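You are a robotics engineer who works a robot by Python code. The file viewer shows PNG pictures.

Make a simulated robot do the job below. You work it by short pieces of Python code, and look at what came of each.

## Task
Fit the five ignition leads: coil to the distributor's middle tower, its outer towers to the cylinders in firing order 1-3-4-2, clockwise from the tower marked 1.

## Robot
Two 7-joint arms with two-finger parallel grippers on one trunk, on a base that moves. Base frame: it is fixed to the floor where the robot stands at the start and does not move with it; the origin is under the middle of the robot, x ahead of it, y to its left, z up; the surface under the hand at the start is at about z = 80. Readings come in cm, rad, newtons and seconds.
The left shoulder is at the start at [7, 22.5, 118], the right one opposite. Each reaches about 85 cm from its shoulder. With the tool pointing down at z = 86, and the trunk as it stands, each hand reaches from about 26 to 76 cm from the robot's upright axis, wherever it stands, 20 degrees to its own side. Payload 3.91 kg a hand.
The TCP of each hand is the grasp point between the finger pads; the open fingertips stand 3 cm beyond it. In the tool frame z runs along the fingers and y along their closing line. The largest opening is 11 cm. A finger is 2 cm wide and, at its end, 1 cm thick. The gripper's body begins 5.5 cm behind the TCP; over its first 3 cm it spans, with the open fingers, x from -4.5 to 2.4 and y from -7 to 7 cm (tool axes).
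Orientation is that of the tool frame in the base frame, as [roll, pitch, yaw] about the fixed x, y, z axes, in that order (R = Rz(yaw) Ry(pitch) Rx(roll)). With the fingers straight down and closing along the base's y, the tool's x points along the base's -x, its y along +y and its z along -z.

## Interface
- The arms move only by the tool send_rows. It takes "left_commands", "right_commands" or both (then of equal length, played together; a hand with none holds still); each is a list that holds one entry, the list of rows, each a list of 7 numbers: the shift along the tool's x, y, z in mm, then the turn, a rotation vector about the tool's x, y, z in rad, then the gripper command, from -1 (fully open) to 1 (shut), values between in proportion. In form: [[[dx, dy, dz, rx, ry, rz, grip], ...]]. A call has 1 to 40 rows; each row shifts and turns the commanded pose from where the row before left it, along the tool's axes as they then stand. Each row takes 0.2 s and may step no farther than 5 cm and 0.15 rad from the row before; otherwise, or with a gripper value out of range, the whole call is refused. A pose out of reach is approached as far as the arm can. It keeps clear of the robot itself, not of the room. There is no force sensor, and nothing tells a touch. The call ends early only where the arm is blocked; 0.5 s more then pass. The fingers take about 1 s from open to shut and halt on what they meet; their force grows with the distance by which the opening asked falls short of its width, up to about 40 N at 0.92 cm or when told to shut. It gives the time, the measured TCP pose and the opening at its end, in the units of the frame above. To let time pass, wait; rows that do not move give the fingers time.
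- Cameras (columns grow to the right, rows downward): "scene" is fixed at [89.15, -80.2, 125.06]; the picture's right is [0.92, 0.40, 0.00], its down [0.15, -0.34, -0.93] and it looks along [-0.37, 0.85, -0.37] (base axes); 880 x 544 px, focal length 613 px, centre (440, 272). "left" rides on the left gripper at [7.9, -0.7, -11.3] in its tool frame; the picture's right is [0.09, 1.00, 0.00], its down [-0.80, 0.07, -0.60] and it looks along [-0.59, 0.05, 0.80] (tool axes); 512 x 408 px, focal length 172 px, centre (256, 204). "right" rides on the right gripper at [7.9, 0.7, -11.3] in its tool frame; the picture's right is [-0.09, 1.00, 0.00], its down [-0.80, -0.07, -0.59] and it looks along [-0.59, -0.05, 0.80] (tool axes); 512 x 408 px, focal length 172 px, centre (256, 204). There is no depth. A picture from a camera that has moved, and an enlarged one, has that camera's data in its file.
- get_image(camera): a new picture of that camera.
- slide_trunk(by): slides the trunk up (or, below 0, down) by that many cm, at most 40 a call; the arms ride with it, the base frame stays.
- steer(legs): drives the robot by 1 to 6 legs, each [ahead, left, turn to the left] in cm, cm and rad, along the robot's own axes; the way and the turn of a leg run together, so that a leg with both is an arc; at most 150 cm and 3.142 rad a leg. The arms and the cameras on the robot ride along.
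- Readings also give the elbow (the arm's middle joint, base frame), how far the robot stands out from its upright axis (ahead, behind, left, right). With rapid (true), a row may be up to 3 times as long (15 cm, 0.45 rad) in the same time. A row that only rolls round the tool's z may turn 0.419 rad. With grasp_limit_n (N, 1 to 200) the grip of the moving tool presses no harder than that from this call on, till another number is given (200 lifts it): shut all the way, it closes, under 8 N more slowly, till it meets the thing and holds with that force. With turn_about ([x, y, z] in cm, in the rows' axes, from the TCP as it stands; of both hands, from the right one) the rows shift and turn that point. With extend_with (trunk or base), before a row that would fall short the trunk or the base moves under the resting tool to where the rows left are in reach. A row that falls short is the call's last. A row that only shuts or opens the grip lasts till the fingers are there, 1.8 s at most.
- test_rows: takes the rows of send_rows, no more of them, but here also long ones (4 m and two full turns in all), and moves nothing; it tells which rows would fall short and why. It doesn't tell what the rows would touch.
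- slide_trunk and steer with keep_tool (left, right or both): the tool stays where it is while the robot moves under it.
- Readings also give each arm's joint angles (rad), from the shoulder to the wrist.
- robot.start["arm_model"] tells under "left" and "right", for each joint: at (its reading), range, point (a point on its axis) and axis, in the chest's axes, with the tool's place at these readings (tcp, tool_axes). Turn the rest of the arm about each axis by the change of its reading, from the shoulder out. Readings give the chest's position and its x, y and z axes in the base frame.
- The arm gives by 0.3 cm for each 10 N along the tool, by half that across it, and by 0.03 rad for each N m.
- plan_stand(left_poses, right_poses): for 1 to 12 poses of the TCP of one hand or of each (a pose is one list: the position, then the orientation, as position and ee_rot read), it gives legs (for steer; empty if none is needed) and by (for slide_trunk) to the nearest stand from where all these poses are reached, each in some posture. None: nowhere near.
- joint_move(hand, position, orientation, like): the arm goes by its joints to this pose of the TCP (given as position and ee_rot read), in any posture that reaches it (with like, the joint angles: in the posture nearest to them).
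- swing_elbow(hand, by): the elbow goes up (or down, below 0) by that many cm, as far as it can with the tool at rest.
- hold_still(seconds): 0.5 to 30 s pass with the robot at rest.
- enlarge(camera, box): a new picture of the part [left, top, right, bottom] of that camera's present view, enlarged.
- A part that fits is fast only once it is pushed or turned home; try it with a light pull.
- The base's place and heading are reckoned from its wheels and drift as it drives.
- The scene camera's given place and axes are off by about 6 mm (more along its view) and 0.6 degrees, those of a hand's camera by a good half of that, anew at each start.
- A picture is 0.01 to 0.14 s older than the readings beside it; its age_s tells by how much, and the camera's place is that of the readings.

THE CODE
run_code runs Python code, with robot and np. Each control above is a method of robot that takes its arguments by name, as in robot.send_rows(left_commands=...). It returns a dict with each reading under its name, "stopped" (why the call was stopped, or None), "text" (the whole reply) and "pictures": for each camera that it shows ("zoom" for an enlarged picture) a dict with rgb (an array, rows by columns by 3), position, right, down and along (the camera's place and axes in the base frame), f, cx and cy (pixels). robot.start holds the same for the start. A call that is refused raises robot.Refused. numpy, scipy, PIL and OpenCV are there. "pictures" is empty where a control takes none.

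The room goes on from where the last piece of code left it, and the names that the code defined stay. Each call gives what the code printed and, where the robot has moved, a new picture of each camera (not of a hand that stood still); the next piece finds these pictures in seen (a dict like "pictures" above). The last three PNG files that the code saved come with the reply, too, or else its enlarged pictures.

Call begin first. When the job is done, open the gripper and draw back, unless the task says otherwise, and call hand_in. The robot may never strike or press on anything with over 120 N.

Request:
begin()

```text
The code runs in /workdir/runs/start0.
time_s: 0.0
left_position: [40.7, 25.95, 116.75]
left_ee_rot: [-3.141, -0.002, 3.141]
left_opening: 11.02
left_joint angles: [-0.154, 2.529, 0.564, 1.953, -1.325, 0.951, 2.449]
left_elbow: [12.63, 38.95, 142.89]
right_position: [49.48, -17.85, 117.0]
right_ee_rot: [3.141, -0.002, -3.141]
right_opening: 11.0
right_joint angles: [2.58, 0.401, -2.274, 1.538, -1.461, 0.895, 2.417]
right_elbow: [22.74, -32.86, 141.02]
trunk travel left (down, up): [-67.5, 26.5]
robot x, y, heading: [-0.1, 0.2, -0.005]
stands out: [54.7, 26.5, 46.8, 40.7]
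chest position: [0.46, -0.01, 118.0]
chest axes: [[1.0, 0.0, -0.0035], [0.0, 1.0, -0.0004], [0.0035, 0.0004, 1.0]]
at 0 s; pictures: scene, right, left
```

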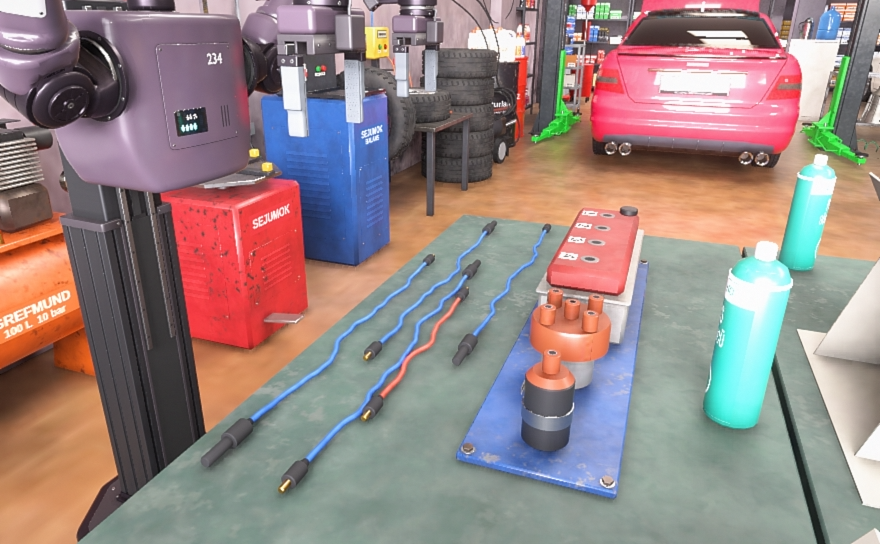

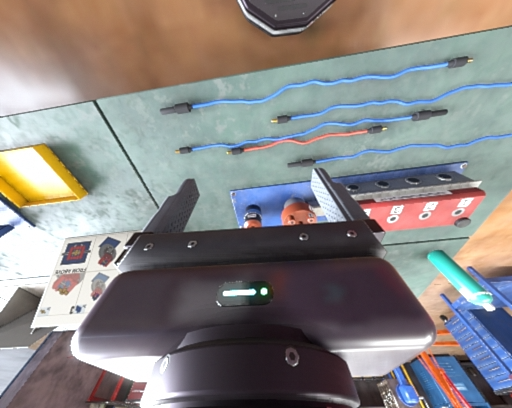

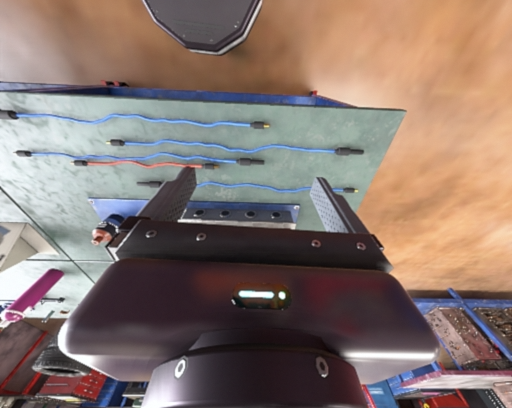

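```python
import os, json
print(robot.start.keys())
print(robot.start['arm_model'])
for k,v in robot.start['pictures'].items():
    print(k, {a:b for a,b in v.items() if a!='rgb'})
from PIL import Image
r=robot.enlarge(camera='scene', box=[500,190,680,340]); Image.fromarray(r['pictures']['zoom']['rgb']).save('a.png'); print(r['text'])
r=robot.enlarge(camera='scene', box=[480,275,660,460]); Image.fromarray(r['pictures']['zoom']['rgb']).save('b.png')
r=robot.enlarge(camera='scene', box=[190,320,490,510]); Image.fromarray(r['pictures']['zoom']['rgb']).save('c.png')
print({a:b for a,b in r['pictures']['zoom'].items() if a!='rgb'}, r['pictures']['zoom']['rgb'].shape)
```

```text
dict_keys(['stopped', 'text', 'time_s', 'left_position', 'left_ee_rot', 'left_opening', 'left_joint angles', 'left_elbow', 'right_position', 'right_ee_rot', 'right_opening', 'right_joint angles', 'right_elbow', 'trunk travel left (down, up)', 'robot x, y, heading', 'stands out', 'chest position', 'chest axes', 'pictures', 'arm_model'])
{'left': {'at': [-0.15307, 2.52951, 0.56339, 1.95285, -1.32436, 0.95173, 2.4494], 'range': [[-1.15192, 2.96706], [-0.40143, 2.56563], [-2.56563, 2.56563], [0.03491, 2.51327], [-1.46608, 1.46608], [-2.00713, 2.00713], [-3.00197, 3.00197]], 'point': [[6.58, 15.45, 0.05], [6.58, 22.45, 0.05], [7.68, 27.62, 7.34], [12.0, 38.81, 24.69], [34.91, 21.88, 22.42], [39.64, 25.78, 18.1], [39.67, 25.79, 12.6]], 'axis': [[0.0, -1.0, -0.0004], [0.9888, 0.0001, -0.1489], [-0.1219, -0.5743, -0.8095], [0.4558, 0.6921, -0.5597], [-0.4418, -0.37, -0.8173], [-0.6381, 0.7699, -0.0036], [-0.0061, -0.0004, 1.0]], 'slides': [False, False, False, False, False, False, False], 'tcp': [39.76, 25.79, -0.9], 'tool_axes': [[-1.0, 0.0001, -0.0061], [0.0001, 1.0, 0.0004], [0.0061, 0.0004, -1.0]]}, 'right':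 {'at': [2.57995, 0.40177, -2.27451, 1.53764, -1.46171, 0.89553, 2.41763], 'range': [[-1.15192, 2.96706], [-0.40143, 2.56563], [-2.56563, 2.56563], [0.03491, 2.51327], [-1.46608, 1.46608], [-2.00713, 2.00713], [-3.00197, 3.00197]], 'point': [[6.58, -15.55, 0.04], [6.58, -22.55, 0.03], [10.97, -26.07, 7.06], [22.62, -32.88, 23.27], [44.14, -14.09, 23.02], [48.55, -17.97, 18.36], [48.59, -17.96, 12.86]], 'axis': [[0.0, -1.0, -0.0004], [0.8482, 0.0002, -0.5297], [0.4875, -0.3913, 0.7805], [-0.5128, 0.5952, 0.6187], [0.4638, -0.4144, 0.7831], [0.6623, 0.7492, 0.0042], [0.0057, 0.0005, -1.0]], 'slides': [False, False, False, False, False, False, False], 'tcp': [48.66, -17.96, -0.64], 'tool_axes': [[-1.0, 0.0, -0.0057], [0.0, 1.0, 0.0005], [0.0057, 0.0005, -1.0]]}}
scene {'position': array([ 89.15, -80.2 , 125.06]), 'right': array([0.9176, 0.3975, 0.    ]), 'down': array([ 0.1461, -0.3372, -0.93  ]), 'along': array([-0.3696,  0.8534, -0.3675]), 'f': 613.4, 'cx': 440.0, 'cy': 272.0, 'age_s': 0.095}
right {'position': array([ 41.83, -17.1 , 128.4 ]), 'right': array([8.990e-02, 9.959e-01, 4.000e-04]), 'down': array([ 0.8015, -0.0726,  0.5936]), 'along': array([ 0.5912, -0.0531, -0.8048]), 'f': 172.2, 'cx': 256.0, 'cy': 204.0, 'age_s': 0.031}
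left {'position': array([ 32.82,  25.27, 128.15]), 'right': array([-8.85e-02,  9.96e-01, -1.00e-04]), 'down': array([0.801 , 0.0713, 0.5945]), 'along': array([ 0.5921,  0.0525, -0.8041]), 'f': 172.2, 'cx': 256.0, 'cy': 204.0, 'age_s': 0.04}
3.63 times; it has an f, cx and cy of its own
{'position': array([ 89.15, -80.2 , 125.06]), 'right': array([0.9176, 0.3975, 0.    ]), 'down': array([ 0.1461, -0.3372, -0.93  ]), 'along': array([-0.3696,  0.8534, -0.3675]), 'f': 1756.3, 'cx': 726.3, 'cy': -137.4, 'age_s': 0.095} (544, 880, 3)
at 0 s; pictures: a.png, b.png, c.png
```

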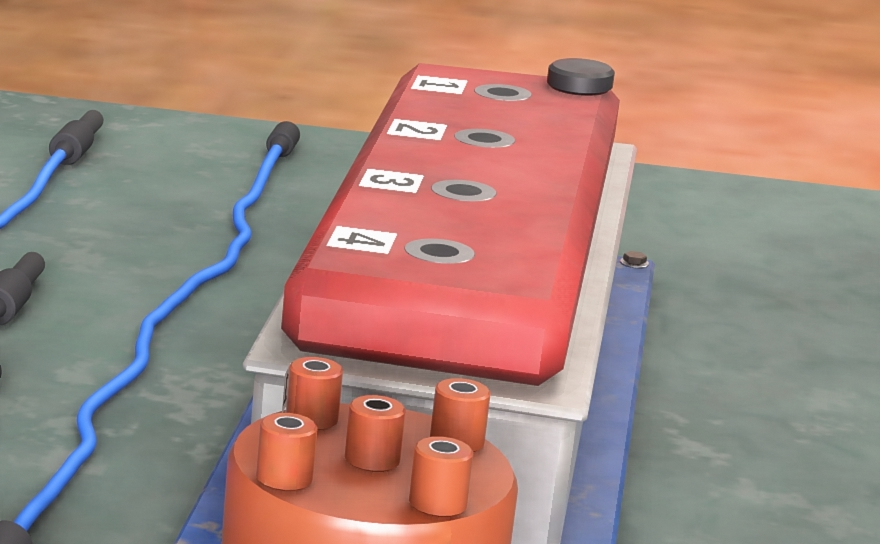

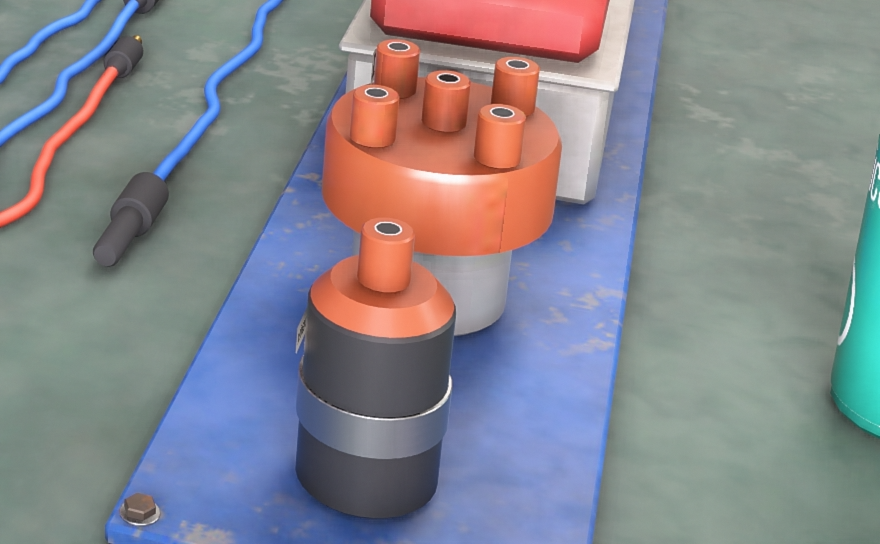

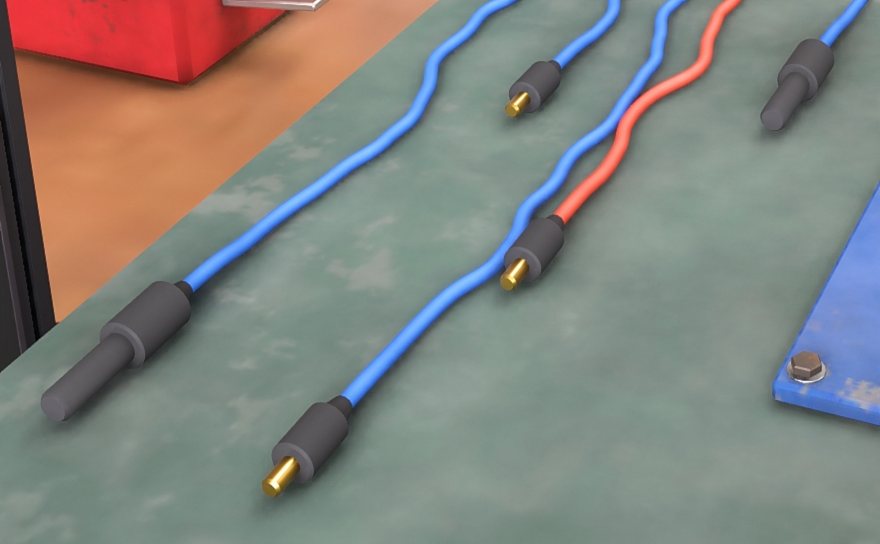

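```python
from scipy.spatial.transform import Rotation as Rot
import cv2
np.set_printoptions(precision=2, suppress=True, linewidth=160)
def ray(c,u,v):
    d=np.array(c['along'])+np.array(c['right'])*(u-c['cx'])/c['f']+np.array(c['down'])*(v-c['cy'])/c['f']
    return np.array(c['position'],float), d/np.linalg.norm(d)
def onz(c,u,v,z):
    p,d=ray(c,u,v); return p+d*(z-p[2])/d[2]
def proj(c,P):
    d=np.array(P,float)-c['position']; w=d@c['along']
    return np.array([c['cx']+c['f']*(d@c['right'])/w, c['cy']+c['f']*(d@c['down'])/w])
def tri(obs):
    A=np.zeros((3,3));b=np.zeros(3);L=[]
    for c,u,v in obs:
        p,d=ray(c,u,v);M=np.eye(3)-np.outer(d,d);A+=M;b+=M@p;L.append((p,M))
    X=np.linalg.solve(A,b)
    return X,[round(float(np.linalg.norm(M@(X-p))),2) for p,M in L]
S0=robot.start['pictures']
sc=S0['scene']
for n,(u,v) in dict(A_boot=(238,433),A_pin=(430,259),B_pin=(372,351),B_boot=(490,228),C_pin=(293,474),C_boot=(472,268),R1=(372,407),R2=(463,292),D_boot=(468,345),D_pin=(546,228)).items():
    print(n,onz(sc,u,v,81))
for n,(u,v) in dict(p1=(457,460),p2=(615,497),p3=(648,262)).items(): print(n,onz(sc,u,v,80))
r=robot.enlarge(camera='right', box=[150,40,330,190]); Image.fromarray(r['pictures']['zoom']['rgb']).save('a.png'); print(r['text'])
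r=robot.enlarge(camera='right', box=[330,40,512,190]); Image.fromarray(r['pictures']['zoom']['rgb']).save('b.png')
r=robot.enlarge(camera='right', box=[220,170,340,250]); Image.fromarray(r['pictures']['zoom']['rgb']).save('c.png')
print({a:b for a,b in r['pictures']['zoom'].items() if a!='rgb'}, r['pictures']['zoom']['rgb'].shape)
```

```text
A_boot [ 43.52 -34.53  81.  ]
A_pin [40.04 28.   81.  ]
B_pin [ 48.23 -10.95  81.  ]
B_boot [44.43 53.1  81.  ]
C_pin [ 53.75 -37.88  81.  ]
C_boot [49.81 26.63 81.  ]
R1 [ 55.33 -23.59  81.  ]
R2 [52.55 14.75 81.  ]
D_boot [60.56 -3.59 81.  ]
D_pin [56.7  58.41 81.  ]
p1 [ 68.48 -27.65  80.  ]
p2 [ 85.7  -26.59  80.  ]
p3 [81.37 46.88 80.  ]
2.72 times; it has an f, cx and cy of its own
{'position': array([ 41.83, -17.1 , 128.4 ]), 'right': array([0.09, 1.  , 0.  ]), 'down': array([ 0.8 , -0.07,  0.59]), 'along': array([ 0.59, -0.05, -0.8 ]), 'f': 734.5, 'cx': 153.6, 'cy': 178.4, 'age_s': 0.031} (408, 512, 3)
at 0 s; pictures: a.png, b.png, c.png
```

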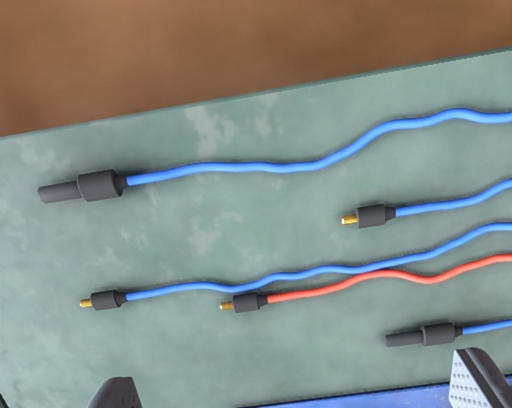

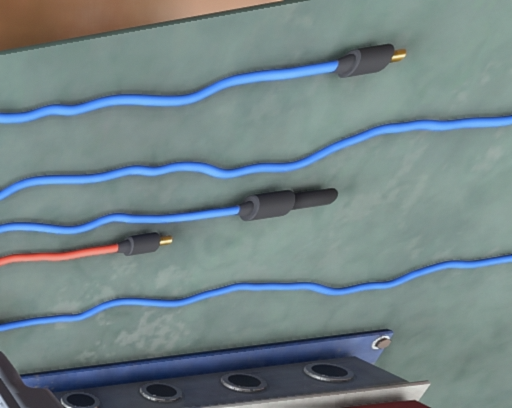

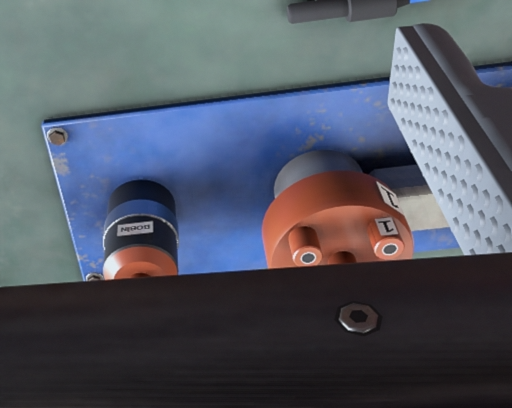

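```python
ST={'r':robot.start}
GR={'left':-1.0,'right':-1.0}
def upd(r):
    if 'left_position' in r or 'right_position' in r:
        d=dict(ST['r']); d.update({k:v for k,v in r.items()}); ST['r']=d
    return r
def pose(h):
    r=ST['r']; return np.array(r[h+'_position'],float), Rot.from_euler('xyz',r[h+'_ee_rot']).as_matrix()
def mkrows(p0,R0,way,g,step=3.0,rstep=0.12,n=None):
    rows=[]
    for i,(p1,R1) in enumerate(way):
        p1=np.array(p1,float)
        rv=Rot.from_matrix(R0.T@R1).as_rotvec()
        k=n[i] if n is not None else max(1,int(np.ceil(max(np.linalg.norm(p1-p0)/step,np.linalg.norm(rv)/rstep))))
        R=R0.copy()
        for j in range(k):
            d=R.T@((p1-p0)/k)*10
            rows.append([*map(float,d),*map(float,rv/k),float(g)])
            R=R@Rot.from_rotvec(rv/k).as_matrix()
        p0,R0=p1,R1
    return rows
def nseg(p0,R0,way,step,rstep):
    o=[]
    for p1,R1 in way:
        rv=Rot.from_matrix(R0.T@R1).as_rotvec()
        o.append(max(1,int(np.ceil(max(np.linalg.norm(np.array(p1)-p0)/step,np.linalg.norm(rv)/rstep))))); p0,R0=np.array(p1,float),R1
    return o
def plan(ways,step=3.0,rstep=0.12):
    ns=[nseg(*pose(h),w,step,rstep) for h,w in ways.items()]
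    n=np.max(np.array(ns),axis=0)
    return {h:mkrows(*pose(h),w,GR[h],n=n) for h,w in ways.items()}
def go(step=3.0,rstep=0.12,quiet=False,kw={},**ways):
    rows=plan(ways,step,rstep); N=len(next(iter(rows.values())))
    for i in range(0,N,40):
        r=upd(robot.send_rows(**{h+'_commands':[v[i:i+40]] for h,v in rows.items()},**kw))
        if r['stopped']:
            print('STOPPED',r['stopped']); break
    if not quiet:
        for h,w in ways.items():
            p,R=pose(h); print(h,'at',p,'err',p-np.array(w[-1][0]),'rot err %.3f'%np.linalg.norm(Rot.from_matrix(R.T@w[-1][1]).as_rotvec()),'open',ST['r'][h+'_opening'],'q',ST['r'][h+'_joint angles'],'elb',ST['r'][h+'_elbow'])
    return r
def test(step=3.0,rstep=0.12,**ways):
    rows=plan(ways,step,rstep)
    r=robot.test_rows(**{h+'_commands':[v[:40]] for h,v in rows.items()}); print(len(next(iter(rows.values()))),r['text']); return r
def Rzx(z,x):
    z=np.array(z,float);z/=np.linalg.norm(z);x=np.array(x,float);x=x-z*(x@z);x/=np.linalg.norm(x)
    return np.stack([x,np.cross(z,x),z],1)
DOWN=Rzx([0,0,-1],[-1,0,0])
def zoom(cam,u,v,w,name=None):
    W,H=(880,544) if cam=='scene' else (512,408)
    h=w*H/W
    l=min(max(u-w/2,0),W-w);t=min(max(v-h/2,0),H-h)
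    r=robot.enlarge(camera=cam,box=[int(round(l)),int(round(t)),int(round(l+w)),int(round(t+h))]);z=r['pictures']['zoom']
    if name: Image.fromarray(z['rgb']).save(name)
    return z
def cam(c): return robot.get_image(camera=c)['pictures'][c]
def zoomP(c,P,w,name=None):
    u,v=proj(cam(c),P); return zoom(c,u,v,w,name)
# forward kinematics
AM=robot.start['arm_model']
def fk(h,q,allpts=False):
    m=AM[h];R=np.eye(3);t=np.zeros(3);pts=[];axs=[]
    for i in range(7):
        a=np.array(m['axis'][i]);a=a/np.linalg.norm(a);p=np.array(m['point'][i])
        pts.append(R@p+t);axs.append(R@a)
        Ri=Rot.from_rotvec(a*(q[i]-m['at'][i])).as_matrix()
        t=R@(p-Ri@p)+t;R=R@Ri
    P=R@np.array(m['tcp'])+t;RR=R@np.array(m['tool_axes']).T
    return (P,RR,np.array(pts),np.array(axs)) if allpts else (P,RR)
for h in AM:
    P=np.array(AM[h]['point']);print(h,np.linalg.norm(np.diff(P,axis=0),axis=1))
Rv=Rzx([0,0,-1],[-1,0,0])
test(right=[([62,-8,119],Rv)])
```

```text
left [ 7.    9.   21.09 28.58  7.5   5.5 ]
right [ 7.    9.   21.09 28.57  7.5   5.5 ]
6 right hand would fall short: row 5, 6 (row 5: joint 3, 5 at its end (1 is at the shoulder); short by 2.4 cm and 0.0 rad; the last pose is in reach with the trunk moved by 10.0 cm; with extend_with the robot looks for a place from which the rows are in reach)
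at 0 s; pictures: scene
```

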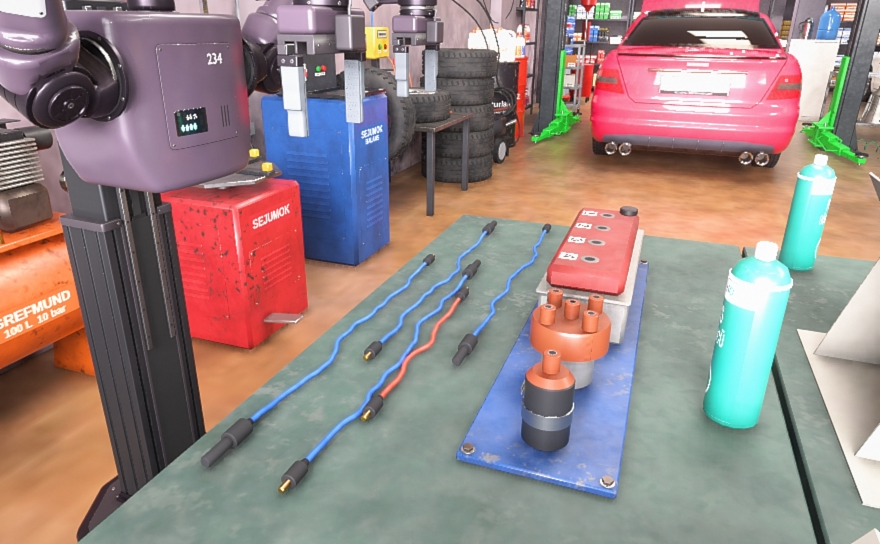

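```python
from scipy.optimize import least_squares
def chest():
    r=ST['r']; return np.array(r['chest position'],float), np.array(r['chest axes'],float).T
def toC(p,R,ch=None):
    c,A=ch if ch is not None else chest(); return A.T@(np.array(p,float)-c), A.T@R
def ik1(h,pc,Rc,q0,it=60,center=0.15):
    rg=np.array(AM[h]['range']);mid=rg.mean(1);hw=(rg[:,1]-rg[:,0])/2;q=np.array(q0,float)
    for i in range(it):
        P,R,pts,axs=fk(h,q,True)
        e=np.r_[(pc-P)/30,Rot.from_matrix(Rc@R.T).as_rotvec()]
        J=np.r_[np.cross(axs,P-pts).T/30,axs.T]
        Ji=J.T@np.linalg.inv(J@J.T+1e-3*np.eye(6))
        u=(q-mid)/hw
        dq=Ji@e+(np.eye(7)-Ji@J)@(-center*u**5)*(1 if i<it-8 else 0)
        m=np.abs(dq).max()
        if m>0.3: dq*=0.3/m
        q=np.clip(q+dq,rg[:,0],rg[:,1])
    P,R,pts,axs=fk(h,q,True)
    err=np.linalg.norm(pc-P)+30*np.linalg.norm(Rot.from_matrix(Rc@R.T).as_rotvec())
    return q,err,np.minimum(q-rg[:,0],rg[:,1]-q).min(),pts
def iks(h,p,R,N=16,ch=None,show=True,seed=0):
    pc,Rc=toC(p,R,ch);rg=np.array(AM[h]['range']);rng=np.random.default_rng(seed);out=[]
    c,A=ch if ch is not None else chest()
    for k in range(N):
        q0=np.array(ST['r'][h+'_joint angles']) if k==0 else rng.uniform(rg[:,0],rg[:,1])
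        q,e,m,pts=ik1(h,pc,Rc,q0)
        if e<0.3 and not any(np.abs(q-o[1]).max()<0.5 for o in out): out.append((m,q,c+A@pts[3],k==0))
    out.sort(key=lambda o:-o[0])
    if show:
        for m,q,el,cur in out[:4]: print('   margin %.2f'%m,q,'elbow',el,'*cur' if cur else '')
        if not out: print('   none')
    return out
def follow(h,way,q0=None,ch=None,start=None,show=True):
    q=np.array(ST['r'][h+'_joint angles'] if q0 is None else q0);p0,R0=pose(h) if start is None else start
    c,A=ch if ch is not None else chest()
    for p1,R1 in way:
        p1=np.array(p1,float);rv=Rot.from_matrix(R0.T@R1).as_rotvec();k=nseg(p0,R0,[(p1,R1)],3,0.12)[0];we=0;wm=9
        for j in range(1,k+1):
            q,e,m,pts=ik1(h,*toC(p0+(p1-p0)*j/k,R0@Rot.from_rotvec(rv*j/k).as_matrix(),ch),q,it=12);we=max(we,e);wm=min(wm,m)
        if show: print('  ',h,p1,'worst err %.2f minmargin %.2f'%(we,wm),q,'elbow',c+A@pts[3])
        p0,R0=p1,R1
    return q
def Rins(az,al):
    # tool for a boot that stands upright; az: heading of fingers (deg), al: angle of fingers from straight down
    a,b=np.radians(az),np.radians(al);hd=np.array([np.cos(a),np.sin(a),0])
    return Rzx(hd*np.sin(b)+np.array([0,0,-np.cos(b)]),[0,0,1])
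def Rpick(pindir,al):
    d=np.array(pindir,float);d/=np.linalg.norm(d);b=np.radians(al)
    dn=np.array([0,0,-1.0]);dn=dn-d*(dn@d);dn/=np.linalg.norm(dn)
    return Rzx(d*np.cos(b)+dn*np.sin(b),-d)
for h,p,R,n in [('right',[55,-24,83],Rpick([0,-1,0],70),'pick red R'),('left',[52,15,83],Rpick([0,1,0],70),'pick red L'),
  ('right',[73,-18,101],Rins(20,70),'coil'),('left',[73,-2,101],Rins(-20,70),'mid'),('right',[73,-2,101],Rins(0,70),'midR'),
  ('left',[77,2,101],Rins(-75,65),'farleft'),('right',[77,-7,101],Rins(75,65),'farright'),('left',[72,35,101],Rins(0,70),'cyl1'),('left',[72,14,101],Rins(0,70),'cyl4')]:
    print(n);iks(h,p,R)
test(right=[([63,-8,110],DOWN)])
```

```text
pick red R
   margin 0.14 [ 1.71  0.35 -2.2   1.28 -1.33  0.08 -2.23] elbow [ 35.61 -31.46 120.95] 
   margin 0.05 [ 0.46  0.22 -0.35  1.5   0.02 -1.96  1.78] elbow [ 21.71 -28.5   92.47] 
pick red L
   margin 0.14 [ 1.74  0.16 -2.22  1.35 -1.32  0.16 -1.99] elbow [ 36.67  25.68 122.01] 
coil
   margin 0.98 [ 1.34  0.88 -1.51  1.54 -0.2  -0.32 -1.61] elbow [ 27.18 -44.41 113.46] 
   margin 0.87 [ 0.75  0.64 -0.59  1.52 -0.47 -0.46 -2.14] elbow [ 25.07 -39.65 101.09] 
   margin 0.02 [-1.13  2.51  0.6   1.54  0.15 -0.31 -1.02] elbow [ 30.25 -39.35 127.19] 
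mid
   margin 0.81 [ 1.39  0.41 -1.56  1.38 -0.22 -0.63 -1.51] elbow [ 34.9   32.5  112.83] 
   margin 0.72 [ 0.99  0.32 -1.01  1.38 -0.19 -0.71 -2.08] elbow [ 31.88  30.16 102.93] 
   margin 0.30 [ 0.7   0.05 -0.56  1.38 -0.09 -0.76 -2.7 ] elbow [27.62 22.82 96.1 ] 
midR
   margin 0.71 [ 1.59  0.31 -1.8   1.36 -0.49 -0.92 -0.94] elbow [ 36.2  -29.86 118.19] *cur
   margin 0.69 [ 1.01  0.29 -1.13  1.39  0.14 -1.03 -2.11] elbow [ 32.28 -29.49 103.24] 
   margin 0.22 [ 0.76  0.07 -0.79  1.36  0.48 -0.93 -2.78] elbow [ 28.71 -23.14  97.19] 
farleft
   margin 0.09 [ 1.41 -0.12  1.14  0.12  0.   -1.28  1.58] elbow [ 36.78  20.7  113.94] 
   margin 0.09 [ 1.46  0.   -1.99  0.12 -0.    1.17 -1.56] elbow [ 36.78  20.7  113.94] 
farright
   margin 0.10 [ 1.47  0.08 -1.98  0.14 -0.01  1.23 -1.6 ] elbow [ 36.83 -23.22 114.05] 
   margin 0.10 [ 1.41 -0.05  1.16  0.13  0.   -1.35  1.54] elbow [ 36.81 -22.91 113.88] 
cyl1
   margin 0.95 [ 1.32  1.12 -1.5   1.56 -0.18 -0.44 -1.52] elbow [ 21.57  48.53 114.5 ] 
   margin 0.93 [ 0.59  0.83 -0.41  1.55 -0.38 -0.55 -2.07] elbow [ 20.17  44.07 101.77] 
   margin 0.16 [-0.99  2.34  0.41  1.56  0.09 -0.42 -0.91] elbow [ 25.89  43.55 128.17] *cur
   margin 0.10 [ 0.69 -0.3   0.71  1.56 -0.24 -0.95  2.58] elbow [26.64 14.7  96.57] 
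cyl4
   margin 0.92 [ 1.39  0.71 -1.57  1.59 -0.26 -0.87 -1.37] elbow [ 30.74  40.44 113.67] 
   margin 0.89 [ 0.83  0.57 -0.88  1.6  -0.04 -0.93 -2.11] elbow [ 27.26  37.21 101.37] 
7 right hand would fall short: row 7 (row 7: joint 3 at its end (1 is at the shoulder); short by 0.5 cm and 0.0 rad; the last pose is in reach with the trunk moved by 5.0 cm; with extend_with the robot looks for a place from which the rows are in reach)
at 0 s; pictures: scene
```

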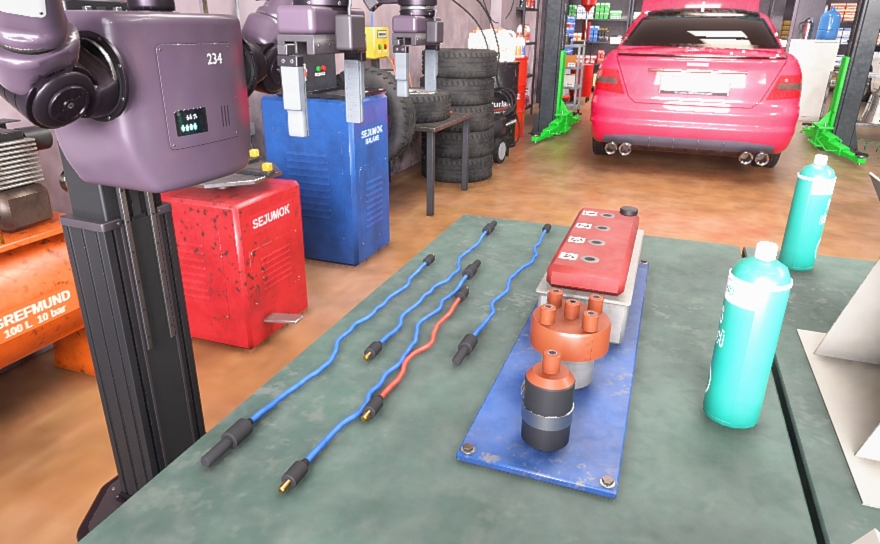

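```python
def Rtilt(az,al): # camera below/behind, fingers tilted toward heading az
    R=Rins(az,al); return R@np.diag([-1,-1,1])
wr=[([66,-14,113],Rtilt(0,20))]; wl=[([66,24,113],Rtilt(0,20))]
follow('right',wr);follow('left',wl)
r=test(right=wr,left=wl)
```

```text
right [ 66. -14. 113.] worst err 0.00 minmargin 0.06 [ 2.2   0.24 -2.11  1.07 -1.28  0.46  2.39] elbow [ 31.54 -28.05 134.55]
   left [ 66.  24. 113.] worst err 8.56 minmargin 0.00 [-0.92  2.57  1.01  1.13 -1.29  0.42  2.23] elbow [ 28.45  37.37 132.95]
9 left hand would fall short: row 8, 9 (row 8: joint 2, 5 at its end (1 is at the shoulder); short by 2.1 cm and 0.017 rad; another posture of the arm reaches the last pose; with extend_with the robot looks for a place from which the rows are in reach)
at 0 s; pictures: scene
```

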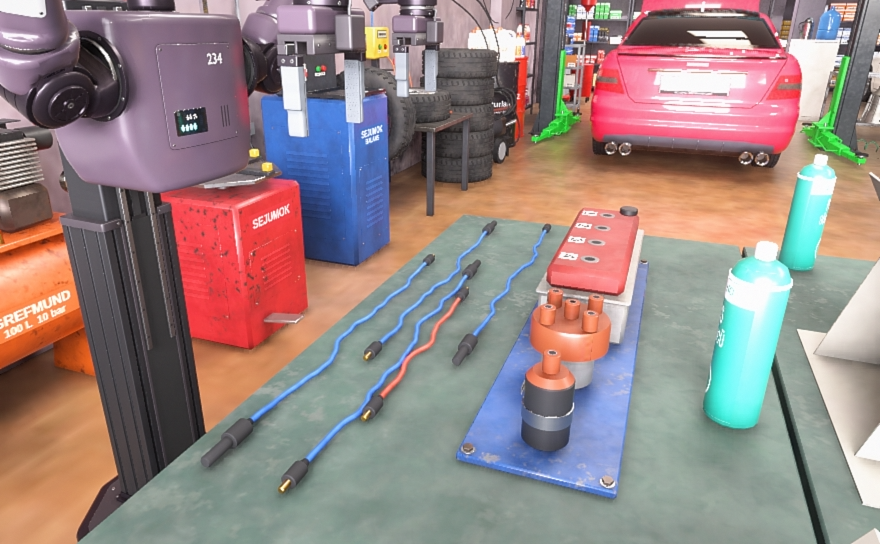

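```python
def eul(R): return [float(x) for x in Rot.from_matrix(R).as_euler('xyz')]
def jm(h,p,R,like):
    r=upd(robot.joint_move(hand=h,position=[float(x) for x in p],orientation=eul(R),like=[float(x) for x in like]))
    print(h,r['stopped'],r[h+'_position'],r[h+'_joint angles'],r[h+'_elbow'],'t',r['time_s']); return r
o=iks('left',[64,28,114],Rins(0,55)); o2=iks('right',[64,-16,114],Rins(0,55))
```

```text
margin 0.30 [-0.59  2.26  0.69  1.85 -0.72 -0.2  -0.7 ] elbow [ 19.55  44.73 133.85] *cur
   margin 0.28 [ 1.57  1.05 -1.15  1.78 -1.19 -0.51 -1.04] elbow [ 23.66  47.49 118.76] 
   margin 0.25 [ 0.83 -0.15  0.48  1.79 -1.1  -1.66 -2.54] elbow [30.32 18.73 99.34] 
   margin 0.34 [ 0.76 -0.06  0.02  1.82 -0.91 -1.64 -2.27] elbow [ 29.11 -20.75  97.7 ] 
   margin 0.33 [ 2.03  0.74 -1.74  1.78 -1.13 -0.46 -0.6 ] elbow [ 28.28 -41.23 128.21] *cur
   margin 0.05 [-0.79  2.52  0.98  1.82 -0.92 -0.3  -0.44] elbow [ 25.82 -38.79 135.01]
at 0 s; pictures: none, as the robot has not moved
```

```python
r=jm('left',[64,28,116],Rins(0,55),o[1][1])
r=jm('right',[64,-16,116],Rins(0,55),o2[1][1])
for c in ['scene','left','right']:
    Image.fromarray(cam(c)['rgb']).save(c+'.png')
```

```text
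left None [64.06, 28.25, 116.05] [1.574, 1.025, -1.091, 1.765, -1.262, -0.51, -1.028] [24.13, 47.18, 119.44] t 4.5
right None [64.06, -16.12, 116.0] [2.028, 0.742, -1.674, 1.78, -1.192, -0.454, -0.604] [28.43, -41.16, 128.82] t 9.1
at 9 s; pictures: scene, right, left, scene.png, left.png, right.png
```

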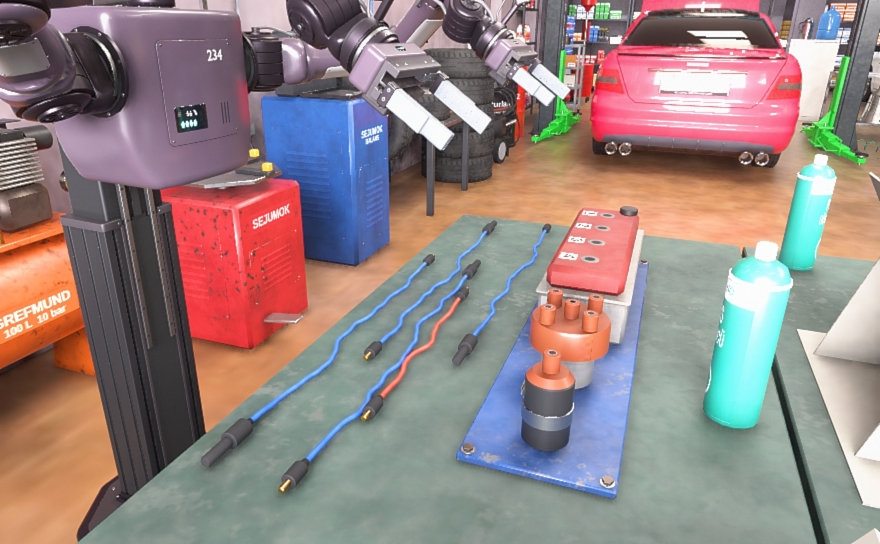

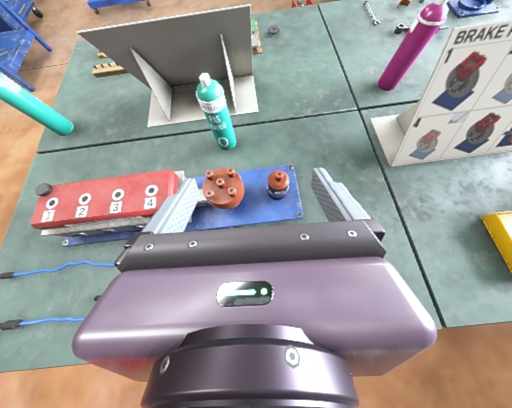

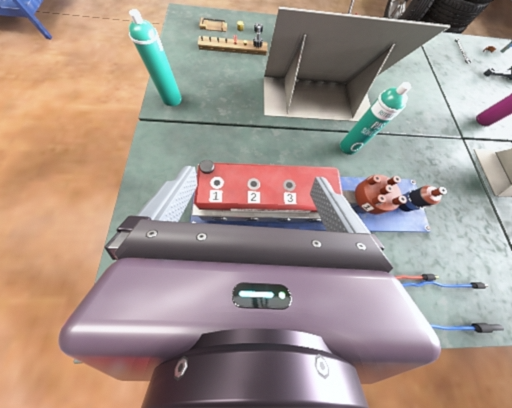

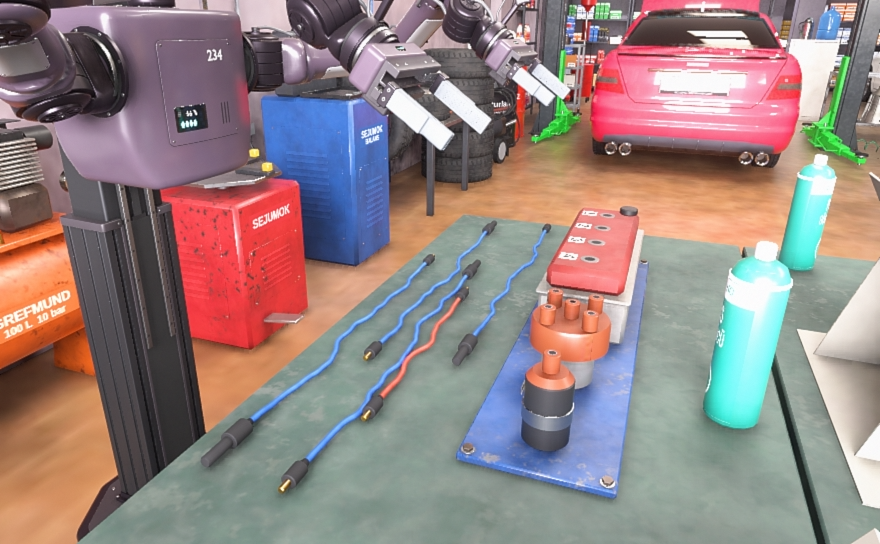

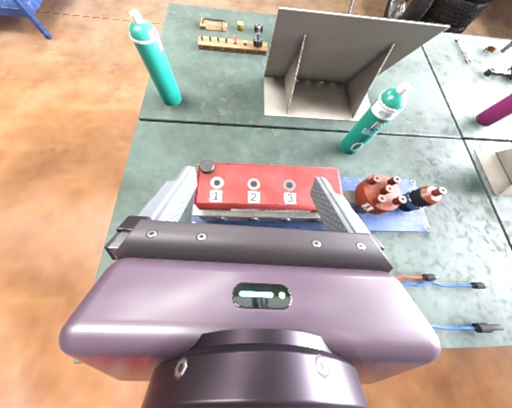

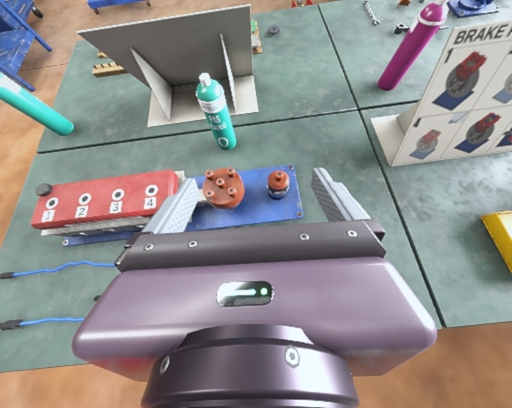

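```python
cR=cam('right');cL=cam('left');cS=cam('scene')
zS=zoom('scene',590,265,180)
# seeds from the first enlargement
def fromzoom(box,u,v,W=880,H=544):
    l,t,r,b=box;s=min(W/(r-l),H/(b-t));return (l+r)/2+(u-W/2)/s,(t+b)/2+(v-H/2)/s
bA=[500,190,680,340];bB=[480,275,660,460]
seedS=dict(c1=fromzoom(bA,503,92),c2=fromzoom(bA,485,138),c3=fromzoom(bA,464,190),c4=fromzoom(bA,440,251),NL=fromzoom(bA,316,366),FL=fromzoom(bA,463,387),M=fromzoom(bA,377,404),NR=fromzoom(bA,289,423),FR=fromzoom(bA,444,447),coil=fromzoom(bB,388,228))
seedR=dict(c1=(53,202),c2=(84,198),c3=(118,194),c4=(152,190),NL=(210,193),FL=(209,173),M=(221,182),NR=(233,191),FR=(231,172),coil=(281,177))
H={}
for k in seedS:
    H[k],e=tri([(cS,*seedS[k]),(cR,*seedR[k])]);print(k,H[k],e)
z=zoom('right',245,185,100,'a.png');z=zoom('left',400,195,100,'b.png');z=zoom('left',260,190,140,'c.png')
```

```text
c1 [74.6  32.57 93.67] [0.76, 0.76]
c2 [75.05 25.22 93.43] [0.84, 0.84]
c3 [75.49 17.12 93.33] [0.81, 0.81]
c4 [75.94  9.1  93.17] [0.79, 0.79]
NL [74.11 -4.72 93.01] [0.83, 0.83]
FL [79.32 -4.27 92.96] [0.81, 0.81]
M [76.79 -7.16 92.95] [0.74, 0.74]
NR [74.34 -9.94 92.88] [0.73, 0.73]
FR [79.47 -9.41 92.7 ] [0.62, 0.62]
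coil [ 77.37 -21.06  92.52] [0.49, 0.49]
at 9 s; pictures: a.png, b.png, c.png
```

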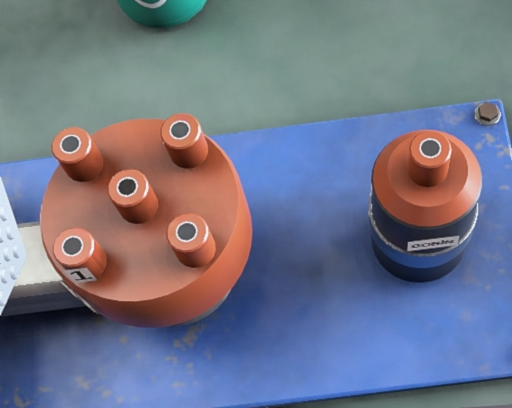

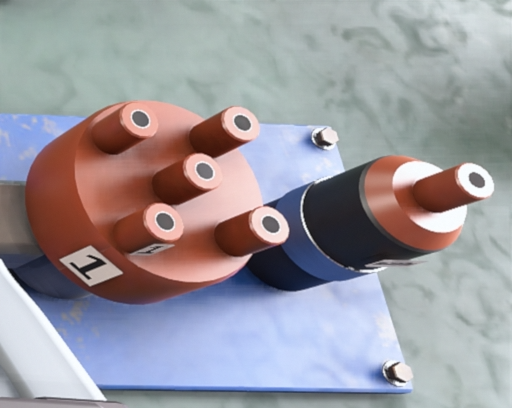

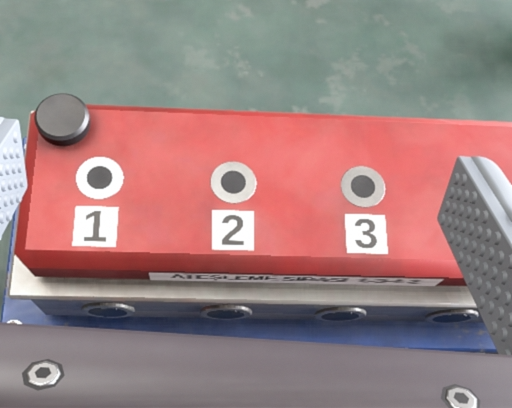

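```python
from PIL import ImageDraw
def blobs(z,rpx):
    g=z['rgb'].astype(float);mx=g.max(2);mn=g.min(2);out=[]
    for th in (85,105,125,145):
        m=((mx<th)&((mx-mn)<32)).astype(np.uint8)
        n,lab,st,ce=cv2.connectedComponentsWithStats(m,connectivity=4)
        for i in range(1,n):
            A=st[i,4]
            if A<0.15*np.pi*rpx**2 or A>2.2*np.pi*rpx**2: continue
            mi=(lab==i).astype(np.uint8)
            cs,_=cv2.findContours(mi,cv2.RETR_EXTERNAL,cv2.CHAIN_APPROX_NONE)
            if len(cs[0])<8: continue
            e=cv2.fitEllipse(cs[0]);fill=A/(np.pi*(e[1][0]+1)*(e[1][1]+1)/4)
            if not 0.88<fill<1.12: continue
            ring=cv2.dilate(mi,np.ones((5,5),np.uint8))-mi
            if mn[ring>0].mean()<mn[mi>0].mean()+25: continue
            out.append((ce[i]+0.5,e,th))
    return out
def findhole(cname,c,k,P,tol=1.8,dbg=None):
    u,v=proj(c,P);W,Hh=(880,544) if cname=='scene' else (512,408)
    if not(8<u<W-8 and 8<v<Hh-8) or (P-c['position'])@c['along']<3: return None
    z=zoom(cname,u,v,W/6);w=(P-z['position'])@z['along'];rad=0.62 if k[0]=='c' and k!='coil' else 0.38
    B=blobs(z,rad*z['f']/w);pp=proj(z,P)
    B=[b for b in B if np.linalg.norm(b[0]-pp)<tol*z['f']/w]
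    if not B: return None
    b0=min(B,key=lambda b:np.linalg.norm(b[0]-pp));B=[b for b in B if np.linalg.norm(b[0]-b0[0])<3]
    ce=np.mean([b[0] for b in B],0)
    if dbg is not None:
        im=Image.fromarray(z['rgb']);d=ImageDraw.Draw(im);d.ellipse([ce[0]-2,ce[1]-2,ce[0]+2,ce[1]+2],fill='lime');dbg.append(im.crop((int(ce[0])-40,int(ce[1])-40,int(ce[0])+40,int(ce[1])+40)))
    return (ce[0]-z['cx'])/z['f'],(ce[1]-z['cy'])/z['f'],max(B[-1][1][1])/z['f']*w
OBS=[]
def survey(cname,keys=None,dbg=None,tol=1.8):
    c=cam(cname);got=[]
    for k in keys or H:
        o=findhole(cname,c,k,H[k],dbg=dbg,tol=tol)
        if o: OBS.append((cname,np.array(c['position']),np.stack([c['right'],c['down'],c['along']],1),k,o[0],o[1]));got.append((k,round(o[2],2)))
    print(cname,got)
def sheet(dbg,name,n=10):
    w,h=dbg[0].size;im=Image.new('RGB',(w*n,h*((len(dbg)+n-1)//n)))
    for i,d in enumerate(dbg): im.paste(d,(i%n*w,i//n*h))
    im.save(name)
dbg=[]
for c in ['scene','right','left']: survey(c,dbg=dbg)
sheet(dbg,'a.png')
print(cR['position'],pose('right'))
```

```text
scene [('c1', np.float64(1.58)), ('c2', np.float64(1.58)), ('c3', np.float64(1.6)), ('c4', np.float64(1.6)), ('NL', np.float64(0.85)), ('FL', np.float64(0.86)), ('M', np.float64(0.85)), ('NR', np.float64(0.85)), ('FR', np.float64(0.88)), ('coil', np.float64(0.87))]
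right [('c1', np.float64(1.71)), ('c2', np.float64(1.67)), ('c3', np.float64(1.63)), ('c4', np.float64(1.57)), ('NL', np.float64(0.81)), ('FL', np.float64(0.78)), ('M', np.float64(0.8)), ('NR', np.float64(0.78)), ('FR', np.float64(0.79)), ('coil', np.float64(0.79))]
left []
[ 59.37 -16.58 129.05] (array([ 64.06, -16.12, 116.  ]), array([[ 0.57,  0.  ,  0.82],
       [ 0.  , -1.  , -0.  ],
       [ 0.82,  0.  , -0.57]]))
at 9 s; pictures: a.png
```

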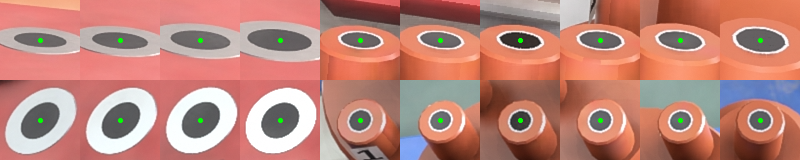

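```python
c=cam('left')
for k in H: print(k,proj(c,H[k]))
z=zoomP('left',H['c2'],85,'a.png');print(z['rgb'][204,256],[ (b[0],b[2]) for b in blobs(z,0.7*z['f']/40)],proj(z,H['c2']),z['f'])
print(c['position'],pose('left'))
```

```text
c1 [231.06 187.4 ]
c2 [264.22 188.55]
c3 [299.49 189.7 ]
c4 [333.11 190.84]
NL [390.79 202.84]
FL [384.66 182.58]
M [398.04 193.12]
NR [411.15 203.71]
FR [403.59 184.13]
coil [449.37 195.85]
[230 109 107] [(array([191.34, 177.05]), 125), (array([405.85, 184.32]), 125), (array([191.4, 177. ]), 145), (array([405.85, 184.25]), 145)] [254.28 204.38] 1037.0
[ 59.46  28.91 128.8 ] (array([ 64.19,  28.12, 115.84]), array([[ 0.58, -0.  ,  0.82],
       [ 0.  , -1.  , -0.  ],
       [ 0.82,  0.  , -0.58]]))
at 9 s; pictures: a.png
```

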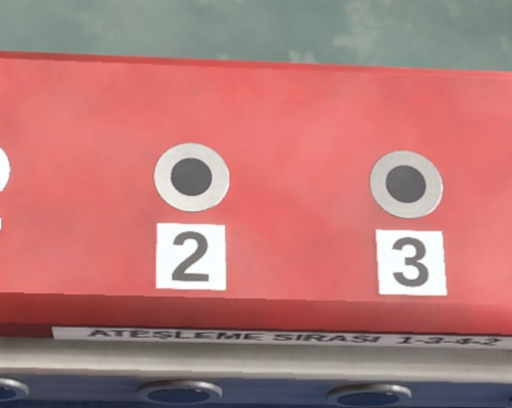

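```python
bL=lambda u,v:(400+(u-256)*100/512,195+(v-204)*100/512)
bC=lambda u,v:(260+(u-256)*140/512,190+(v-204)*140/512)
seedL=dict(c1=bC(100,177),c2=bC(233,182),c3=bC(363,186),NL=bL(162,219),FL=bL(140,119),M=bL(202,171),NR=bL(270,224),FR=bL(242,122),coil=bL(476,180))
for k in seedL:
    X,e=tri([(cL,*seedL[k]),(cR,*seedR[k])]);print(k,X,e,X-H[k]);H[k]=X
H['c4']=2*H['c3']-H['c2']
dbg=[];survey('left',dbg=dbg)
for pl,Rl,pr,Rr in [([68,20,108],Rins(-15,62),[68,-12,108],Rins(10,62)),([68,12,106],Rins(-40,65),[68,-22,105],Rins(30,65))]:
    go(left=[(pl,Rl)],right=[(pr,Rr)])
    survey('left',dbg=dbg);survey('right',dbg=dbg)
sheet(dbg,'a.png')
```

```text
c1 [76.19 36.   91.96] [0.07, 0.07] [ 1.58  3.42 -1.7 ]
c2 [76.47 27.6  92.25] [0.04, 0.04] [ 1.43  2.37 -1.18]
c3 [76.99 19.15 92.04] [0.07, 0.07] [ 1.5   2.02 -1.29]
NL [75.64 -3.81 91.7 ] [0.11, 0.11] [ 1.53  0.91 -1.32]
FL [80.85 -3.46 91.94] [0.05, 0.05] [ 1.52  0.81 -1.02]
M [78.37 -6.42 91.62] [0.12, 0.12] [ 1.57  0.74 -1.32]
NR [75.8  -9.35 91.61] [0.16, 0.16] [ 1.46  0.6  -1.28]
FR [81.01 -8.9  91.74] [0.28, 0.28] [ 1.54  0.51 -0.96]
coil [ 78.89 -21.04  91.43] [0.4, 0.4] [ 1.51  0.02 -1.09]
left [('c1', np.float64(1.58)), ('c2', np.float64(1.55)), ('c3', np.float64(1.57)), ('NL', np.float64(0.86)), ('FL', np.float64(0.85)), ('M', np.float64(0.83)), ('NR', np.float64(0.85)), ('FR', np.float64(0.86)), ('coil', np.float64(0.89))]
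left at [ 67.93  19.9  108.03] err [-0.07 -0.1   0.03] rot err 0.002 open 11.02 q [1.33, 0.984, -1.178, 1.766, -0.71, -0.489, -1.412] elb [24.64, 46.35, 115.06]
right at [ 68.19 -11.78 107.91] err [ 0.19  0.22 -0.09] rot err 0.002 open 11.0 q [1.822, 0.74, -1.787, 1.747, -0.682, -0.593, -0.939] elb [29.68, -40.9, 124.03]
left [('c2', np.float64(1.64)), ('c3', np.float64(1.59)), ('c4', np.float64(1.61)), ('NL', np.float64(0.9)), ('FL', np.float64(0.84)), ('NR', np.float64(0.9)), ('FR', np.float64(0.83)), ('coil', np.float64(0.86))]
right [('c1', np.float64(1.89)), ('c2', np.float64(1.81)), ('c3', np.float64(1.75)), ('c4', np.float64(1.66)), ('NL', np.float64(0.85)), ('FL', np.float64(0.82)), ('M', np.float64(0.83)), ('NR', np.float64(0.83)), ('FR', np.float64(0.83))]
left at [ 67.92  11.86 106.1 ] err [-0.08 -0.14  0.1 ] rot err 0.004 open 11.02 q [1.286, 0.892, -1.204, 1.641, -0.581, -0.098, -1.717] elb [26.7, 45.19, 113.6]
right at [ 67.53 -22.05 105.1 ] err [-0.47 -0.05  0.1 ] rot err 0.006 open 11.0 q [1.754, 1.107, -1.878, 1.716, -0.283, -0.045, -1.485] elb [22.2, -48.44, 120.79]
left [('c1', np.float64(2.33)), ('c4', np.float64(1.62)), ('NL', np.float64(0.83)), ('FL', np.float64(0.81)), ('M', np.float64(0.82)), ('NR', np.float64(0.81)), ('FR', np.float64(0.81)), ('coil', np.float64(0.79))]
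right [('c1', np.float64(1.76)), ('c2', np.float64(1.71)), ('c3', np.float64(1.69)), ('c4', np.float64(1.66)), ('NL', np.float64(0.86)), ('FL', np.float64(0.82)), ('M', np.float64(0.84)), ('NR', np.float64(0.83)), ('FR', np.float64(0.83)), ('coil', np.float64(0.86))]
at 13 s; pictures: scene, right, left, a.png
```

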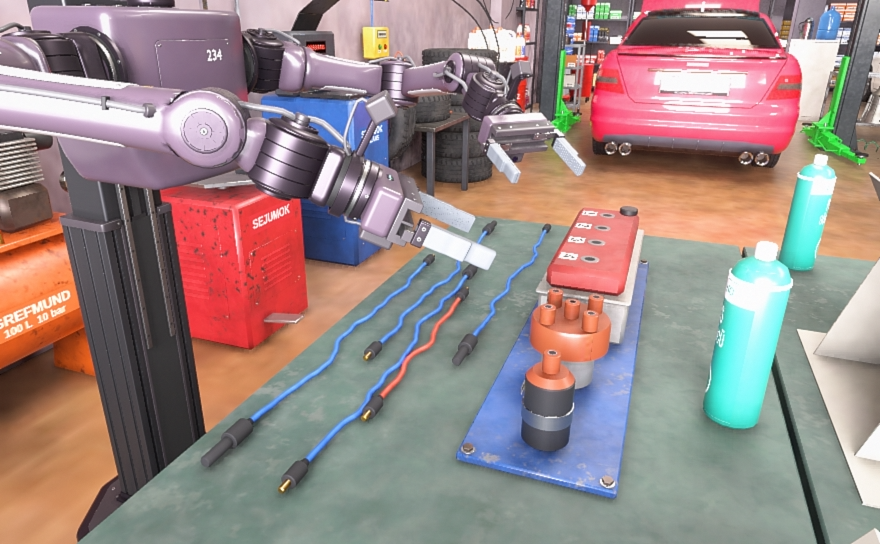

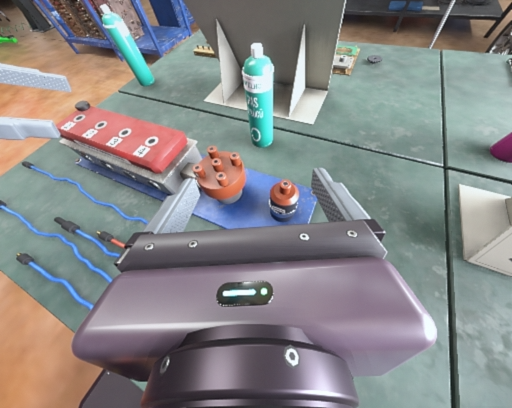

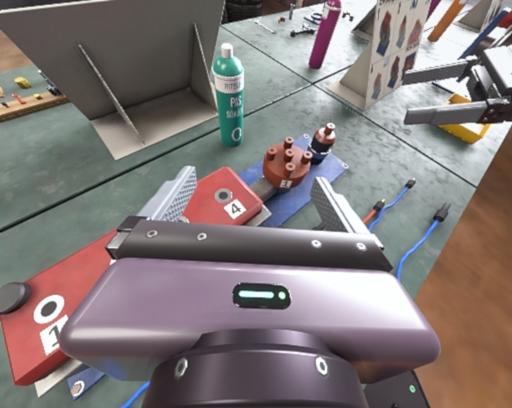

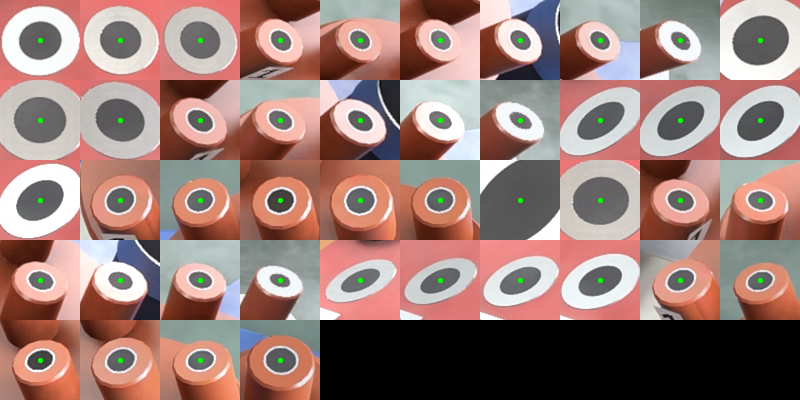

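```python
CAL={c:np.zeros(6) for c in ['scene','left','right']}
def corr(cname,p,Rm,x=None):
    x=CAL[cname] if x is None else x
    return p+Rm@x[:3],Rm@Rot.from_rotvec(x[3:]).as_matrix()
def bundle():
    keys=list(H);cs=['scene','left','right']
    views={}
    for o in OBS: views.setdefault((o[0],tuple(np.round(o[1],3))),len(views))
    nv=len(views)
    def res(x,ret=False):
        C={c:x[6*i:6*i+6] for i,c in enumerate(cs)};P={k:x[18+3*i:21+3*i] for i,k in enumerate(keys)};V=x[18+3*len(keys):].reshape(nv,6);r=[]
        for cn,p,Rm,k,a,b in OBS:
            vi=views[(cn,tuple(np.round(p,3)))]
            p2,R2=corr(cn,p,Rm,C[cn]+(V[vi] if cn!='scene' else 0));d=R2.T@(P[k]-p2);s=0.0003 if cn=='scene' else 0.001
            r+=[(d[0]/d[2]-a)/s,(d[1]/d[2]-b)/s]
        if ret: return np.array(r),V
        r+=list(C['scene']/[.6,.6,1,.01,.01,.01])+list(C['left']/[.3,.3,.4,.006,.006,.006])+list(C['right']/[.3,.3,.4,.006,.006,.006])+list((V/[.05,.05,.05,.002,.002,.002]).ravel())
        return np.array(r)
    x0=np.r_[np.concatenate([CAL[c] for c in cs]),np.concatenate([H[k] for k in keys]),np.zeros(6*nv)]
    s=least_squares(res,x0,loss='soft_l1',x_scale='jac');x=s.x
    for i,c in enumerate(cs): CAL[c]=x[6*i:6*i+6];print(c,CAL[c][:3],np.degrees(CAL[c][3:]))
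    for i,k in enumerate(keys): H[k]=x[18+3*i:21+3*i];print(k,H[k])
    r,V=res(x,True);print('rms',r.std(),np.abs(r).max());print(np.c_[V[:,:3],np.degrees(V[:,3:])])
bundle()
def cc(cname,c):
    c=dict(c);p,Rm=corr(cname,np.array(c['position']),np.stack([c['right'],c['down'],c['along']],1))
    c.update(position=p,right=Rm[:,0],down=Rm[:,1],along=Rm[:,2]);return c
```

```text
scene [ 1.44  0.06 -0.62] [-0.35  0.41 -0.39]
left [-0.11  0.04  0.05] [-0.14  0.18 -0.16]
right [-0.02 -0.01 -0.12] [0.02 0.19 0.15]
c1 [76.01 35.95 91.9 ]
c2 [76.46 27.48 91.91]
c3 [76.91 19.   91.93]
c4 [77.37 10.52 91.95]
NL [75.43 -3.86 91.98]
FL [80.81 -3.58 91.98]
M [78.27 -6.4  91.99]
NR [75.72 -9.23 91.99]
FR [81.1  -8.95 91.99]
coil [ 79.04 -20.84  92.01]
rms 0.10581474299548711 0.34115433459464
[[ 0.   -0.    0.   -0.    0.   -0.  ]
 [ 0.02 -0.01 -0.01  0.05  0.06 -0.04]
 [ 0.03  0.01  0.   -0.05  0.06 -0.04]
 [-0.04 -0.03 -0.01  0.08 -0.07  0.  ]
 [-0.    0.   -0.01  0.   -0.01  0.06]
 [ 0.    0.01  0.   -0.04  0.02  0.02]
 [-0.02  0.01  0.01 -0.05 -0.02 -0.  ]]
at 13 s; pictures: none, as the robot has not moved
```

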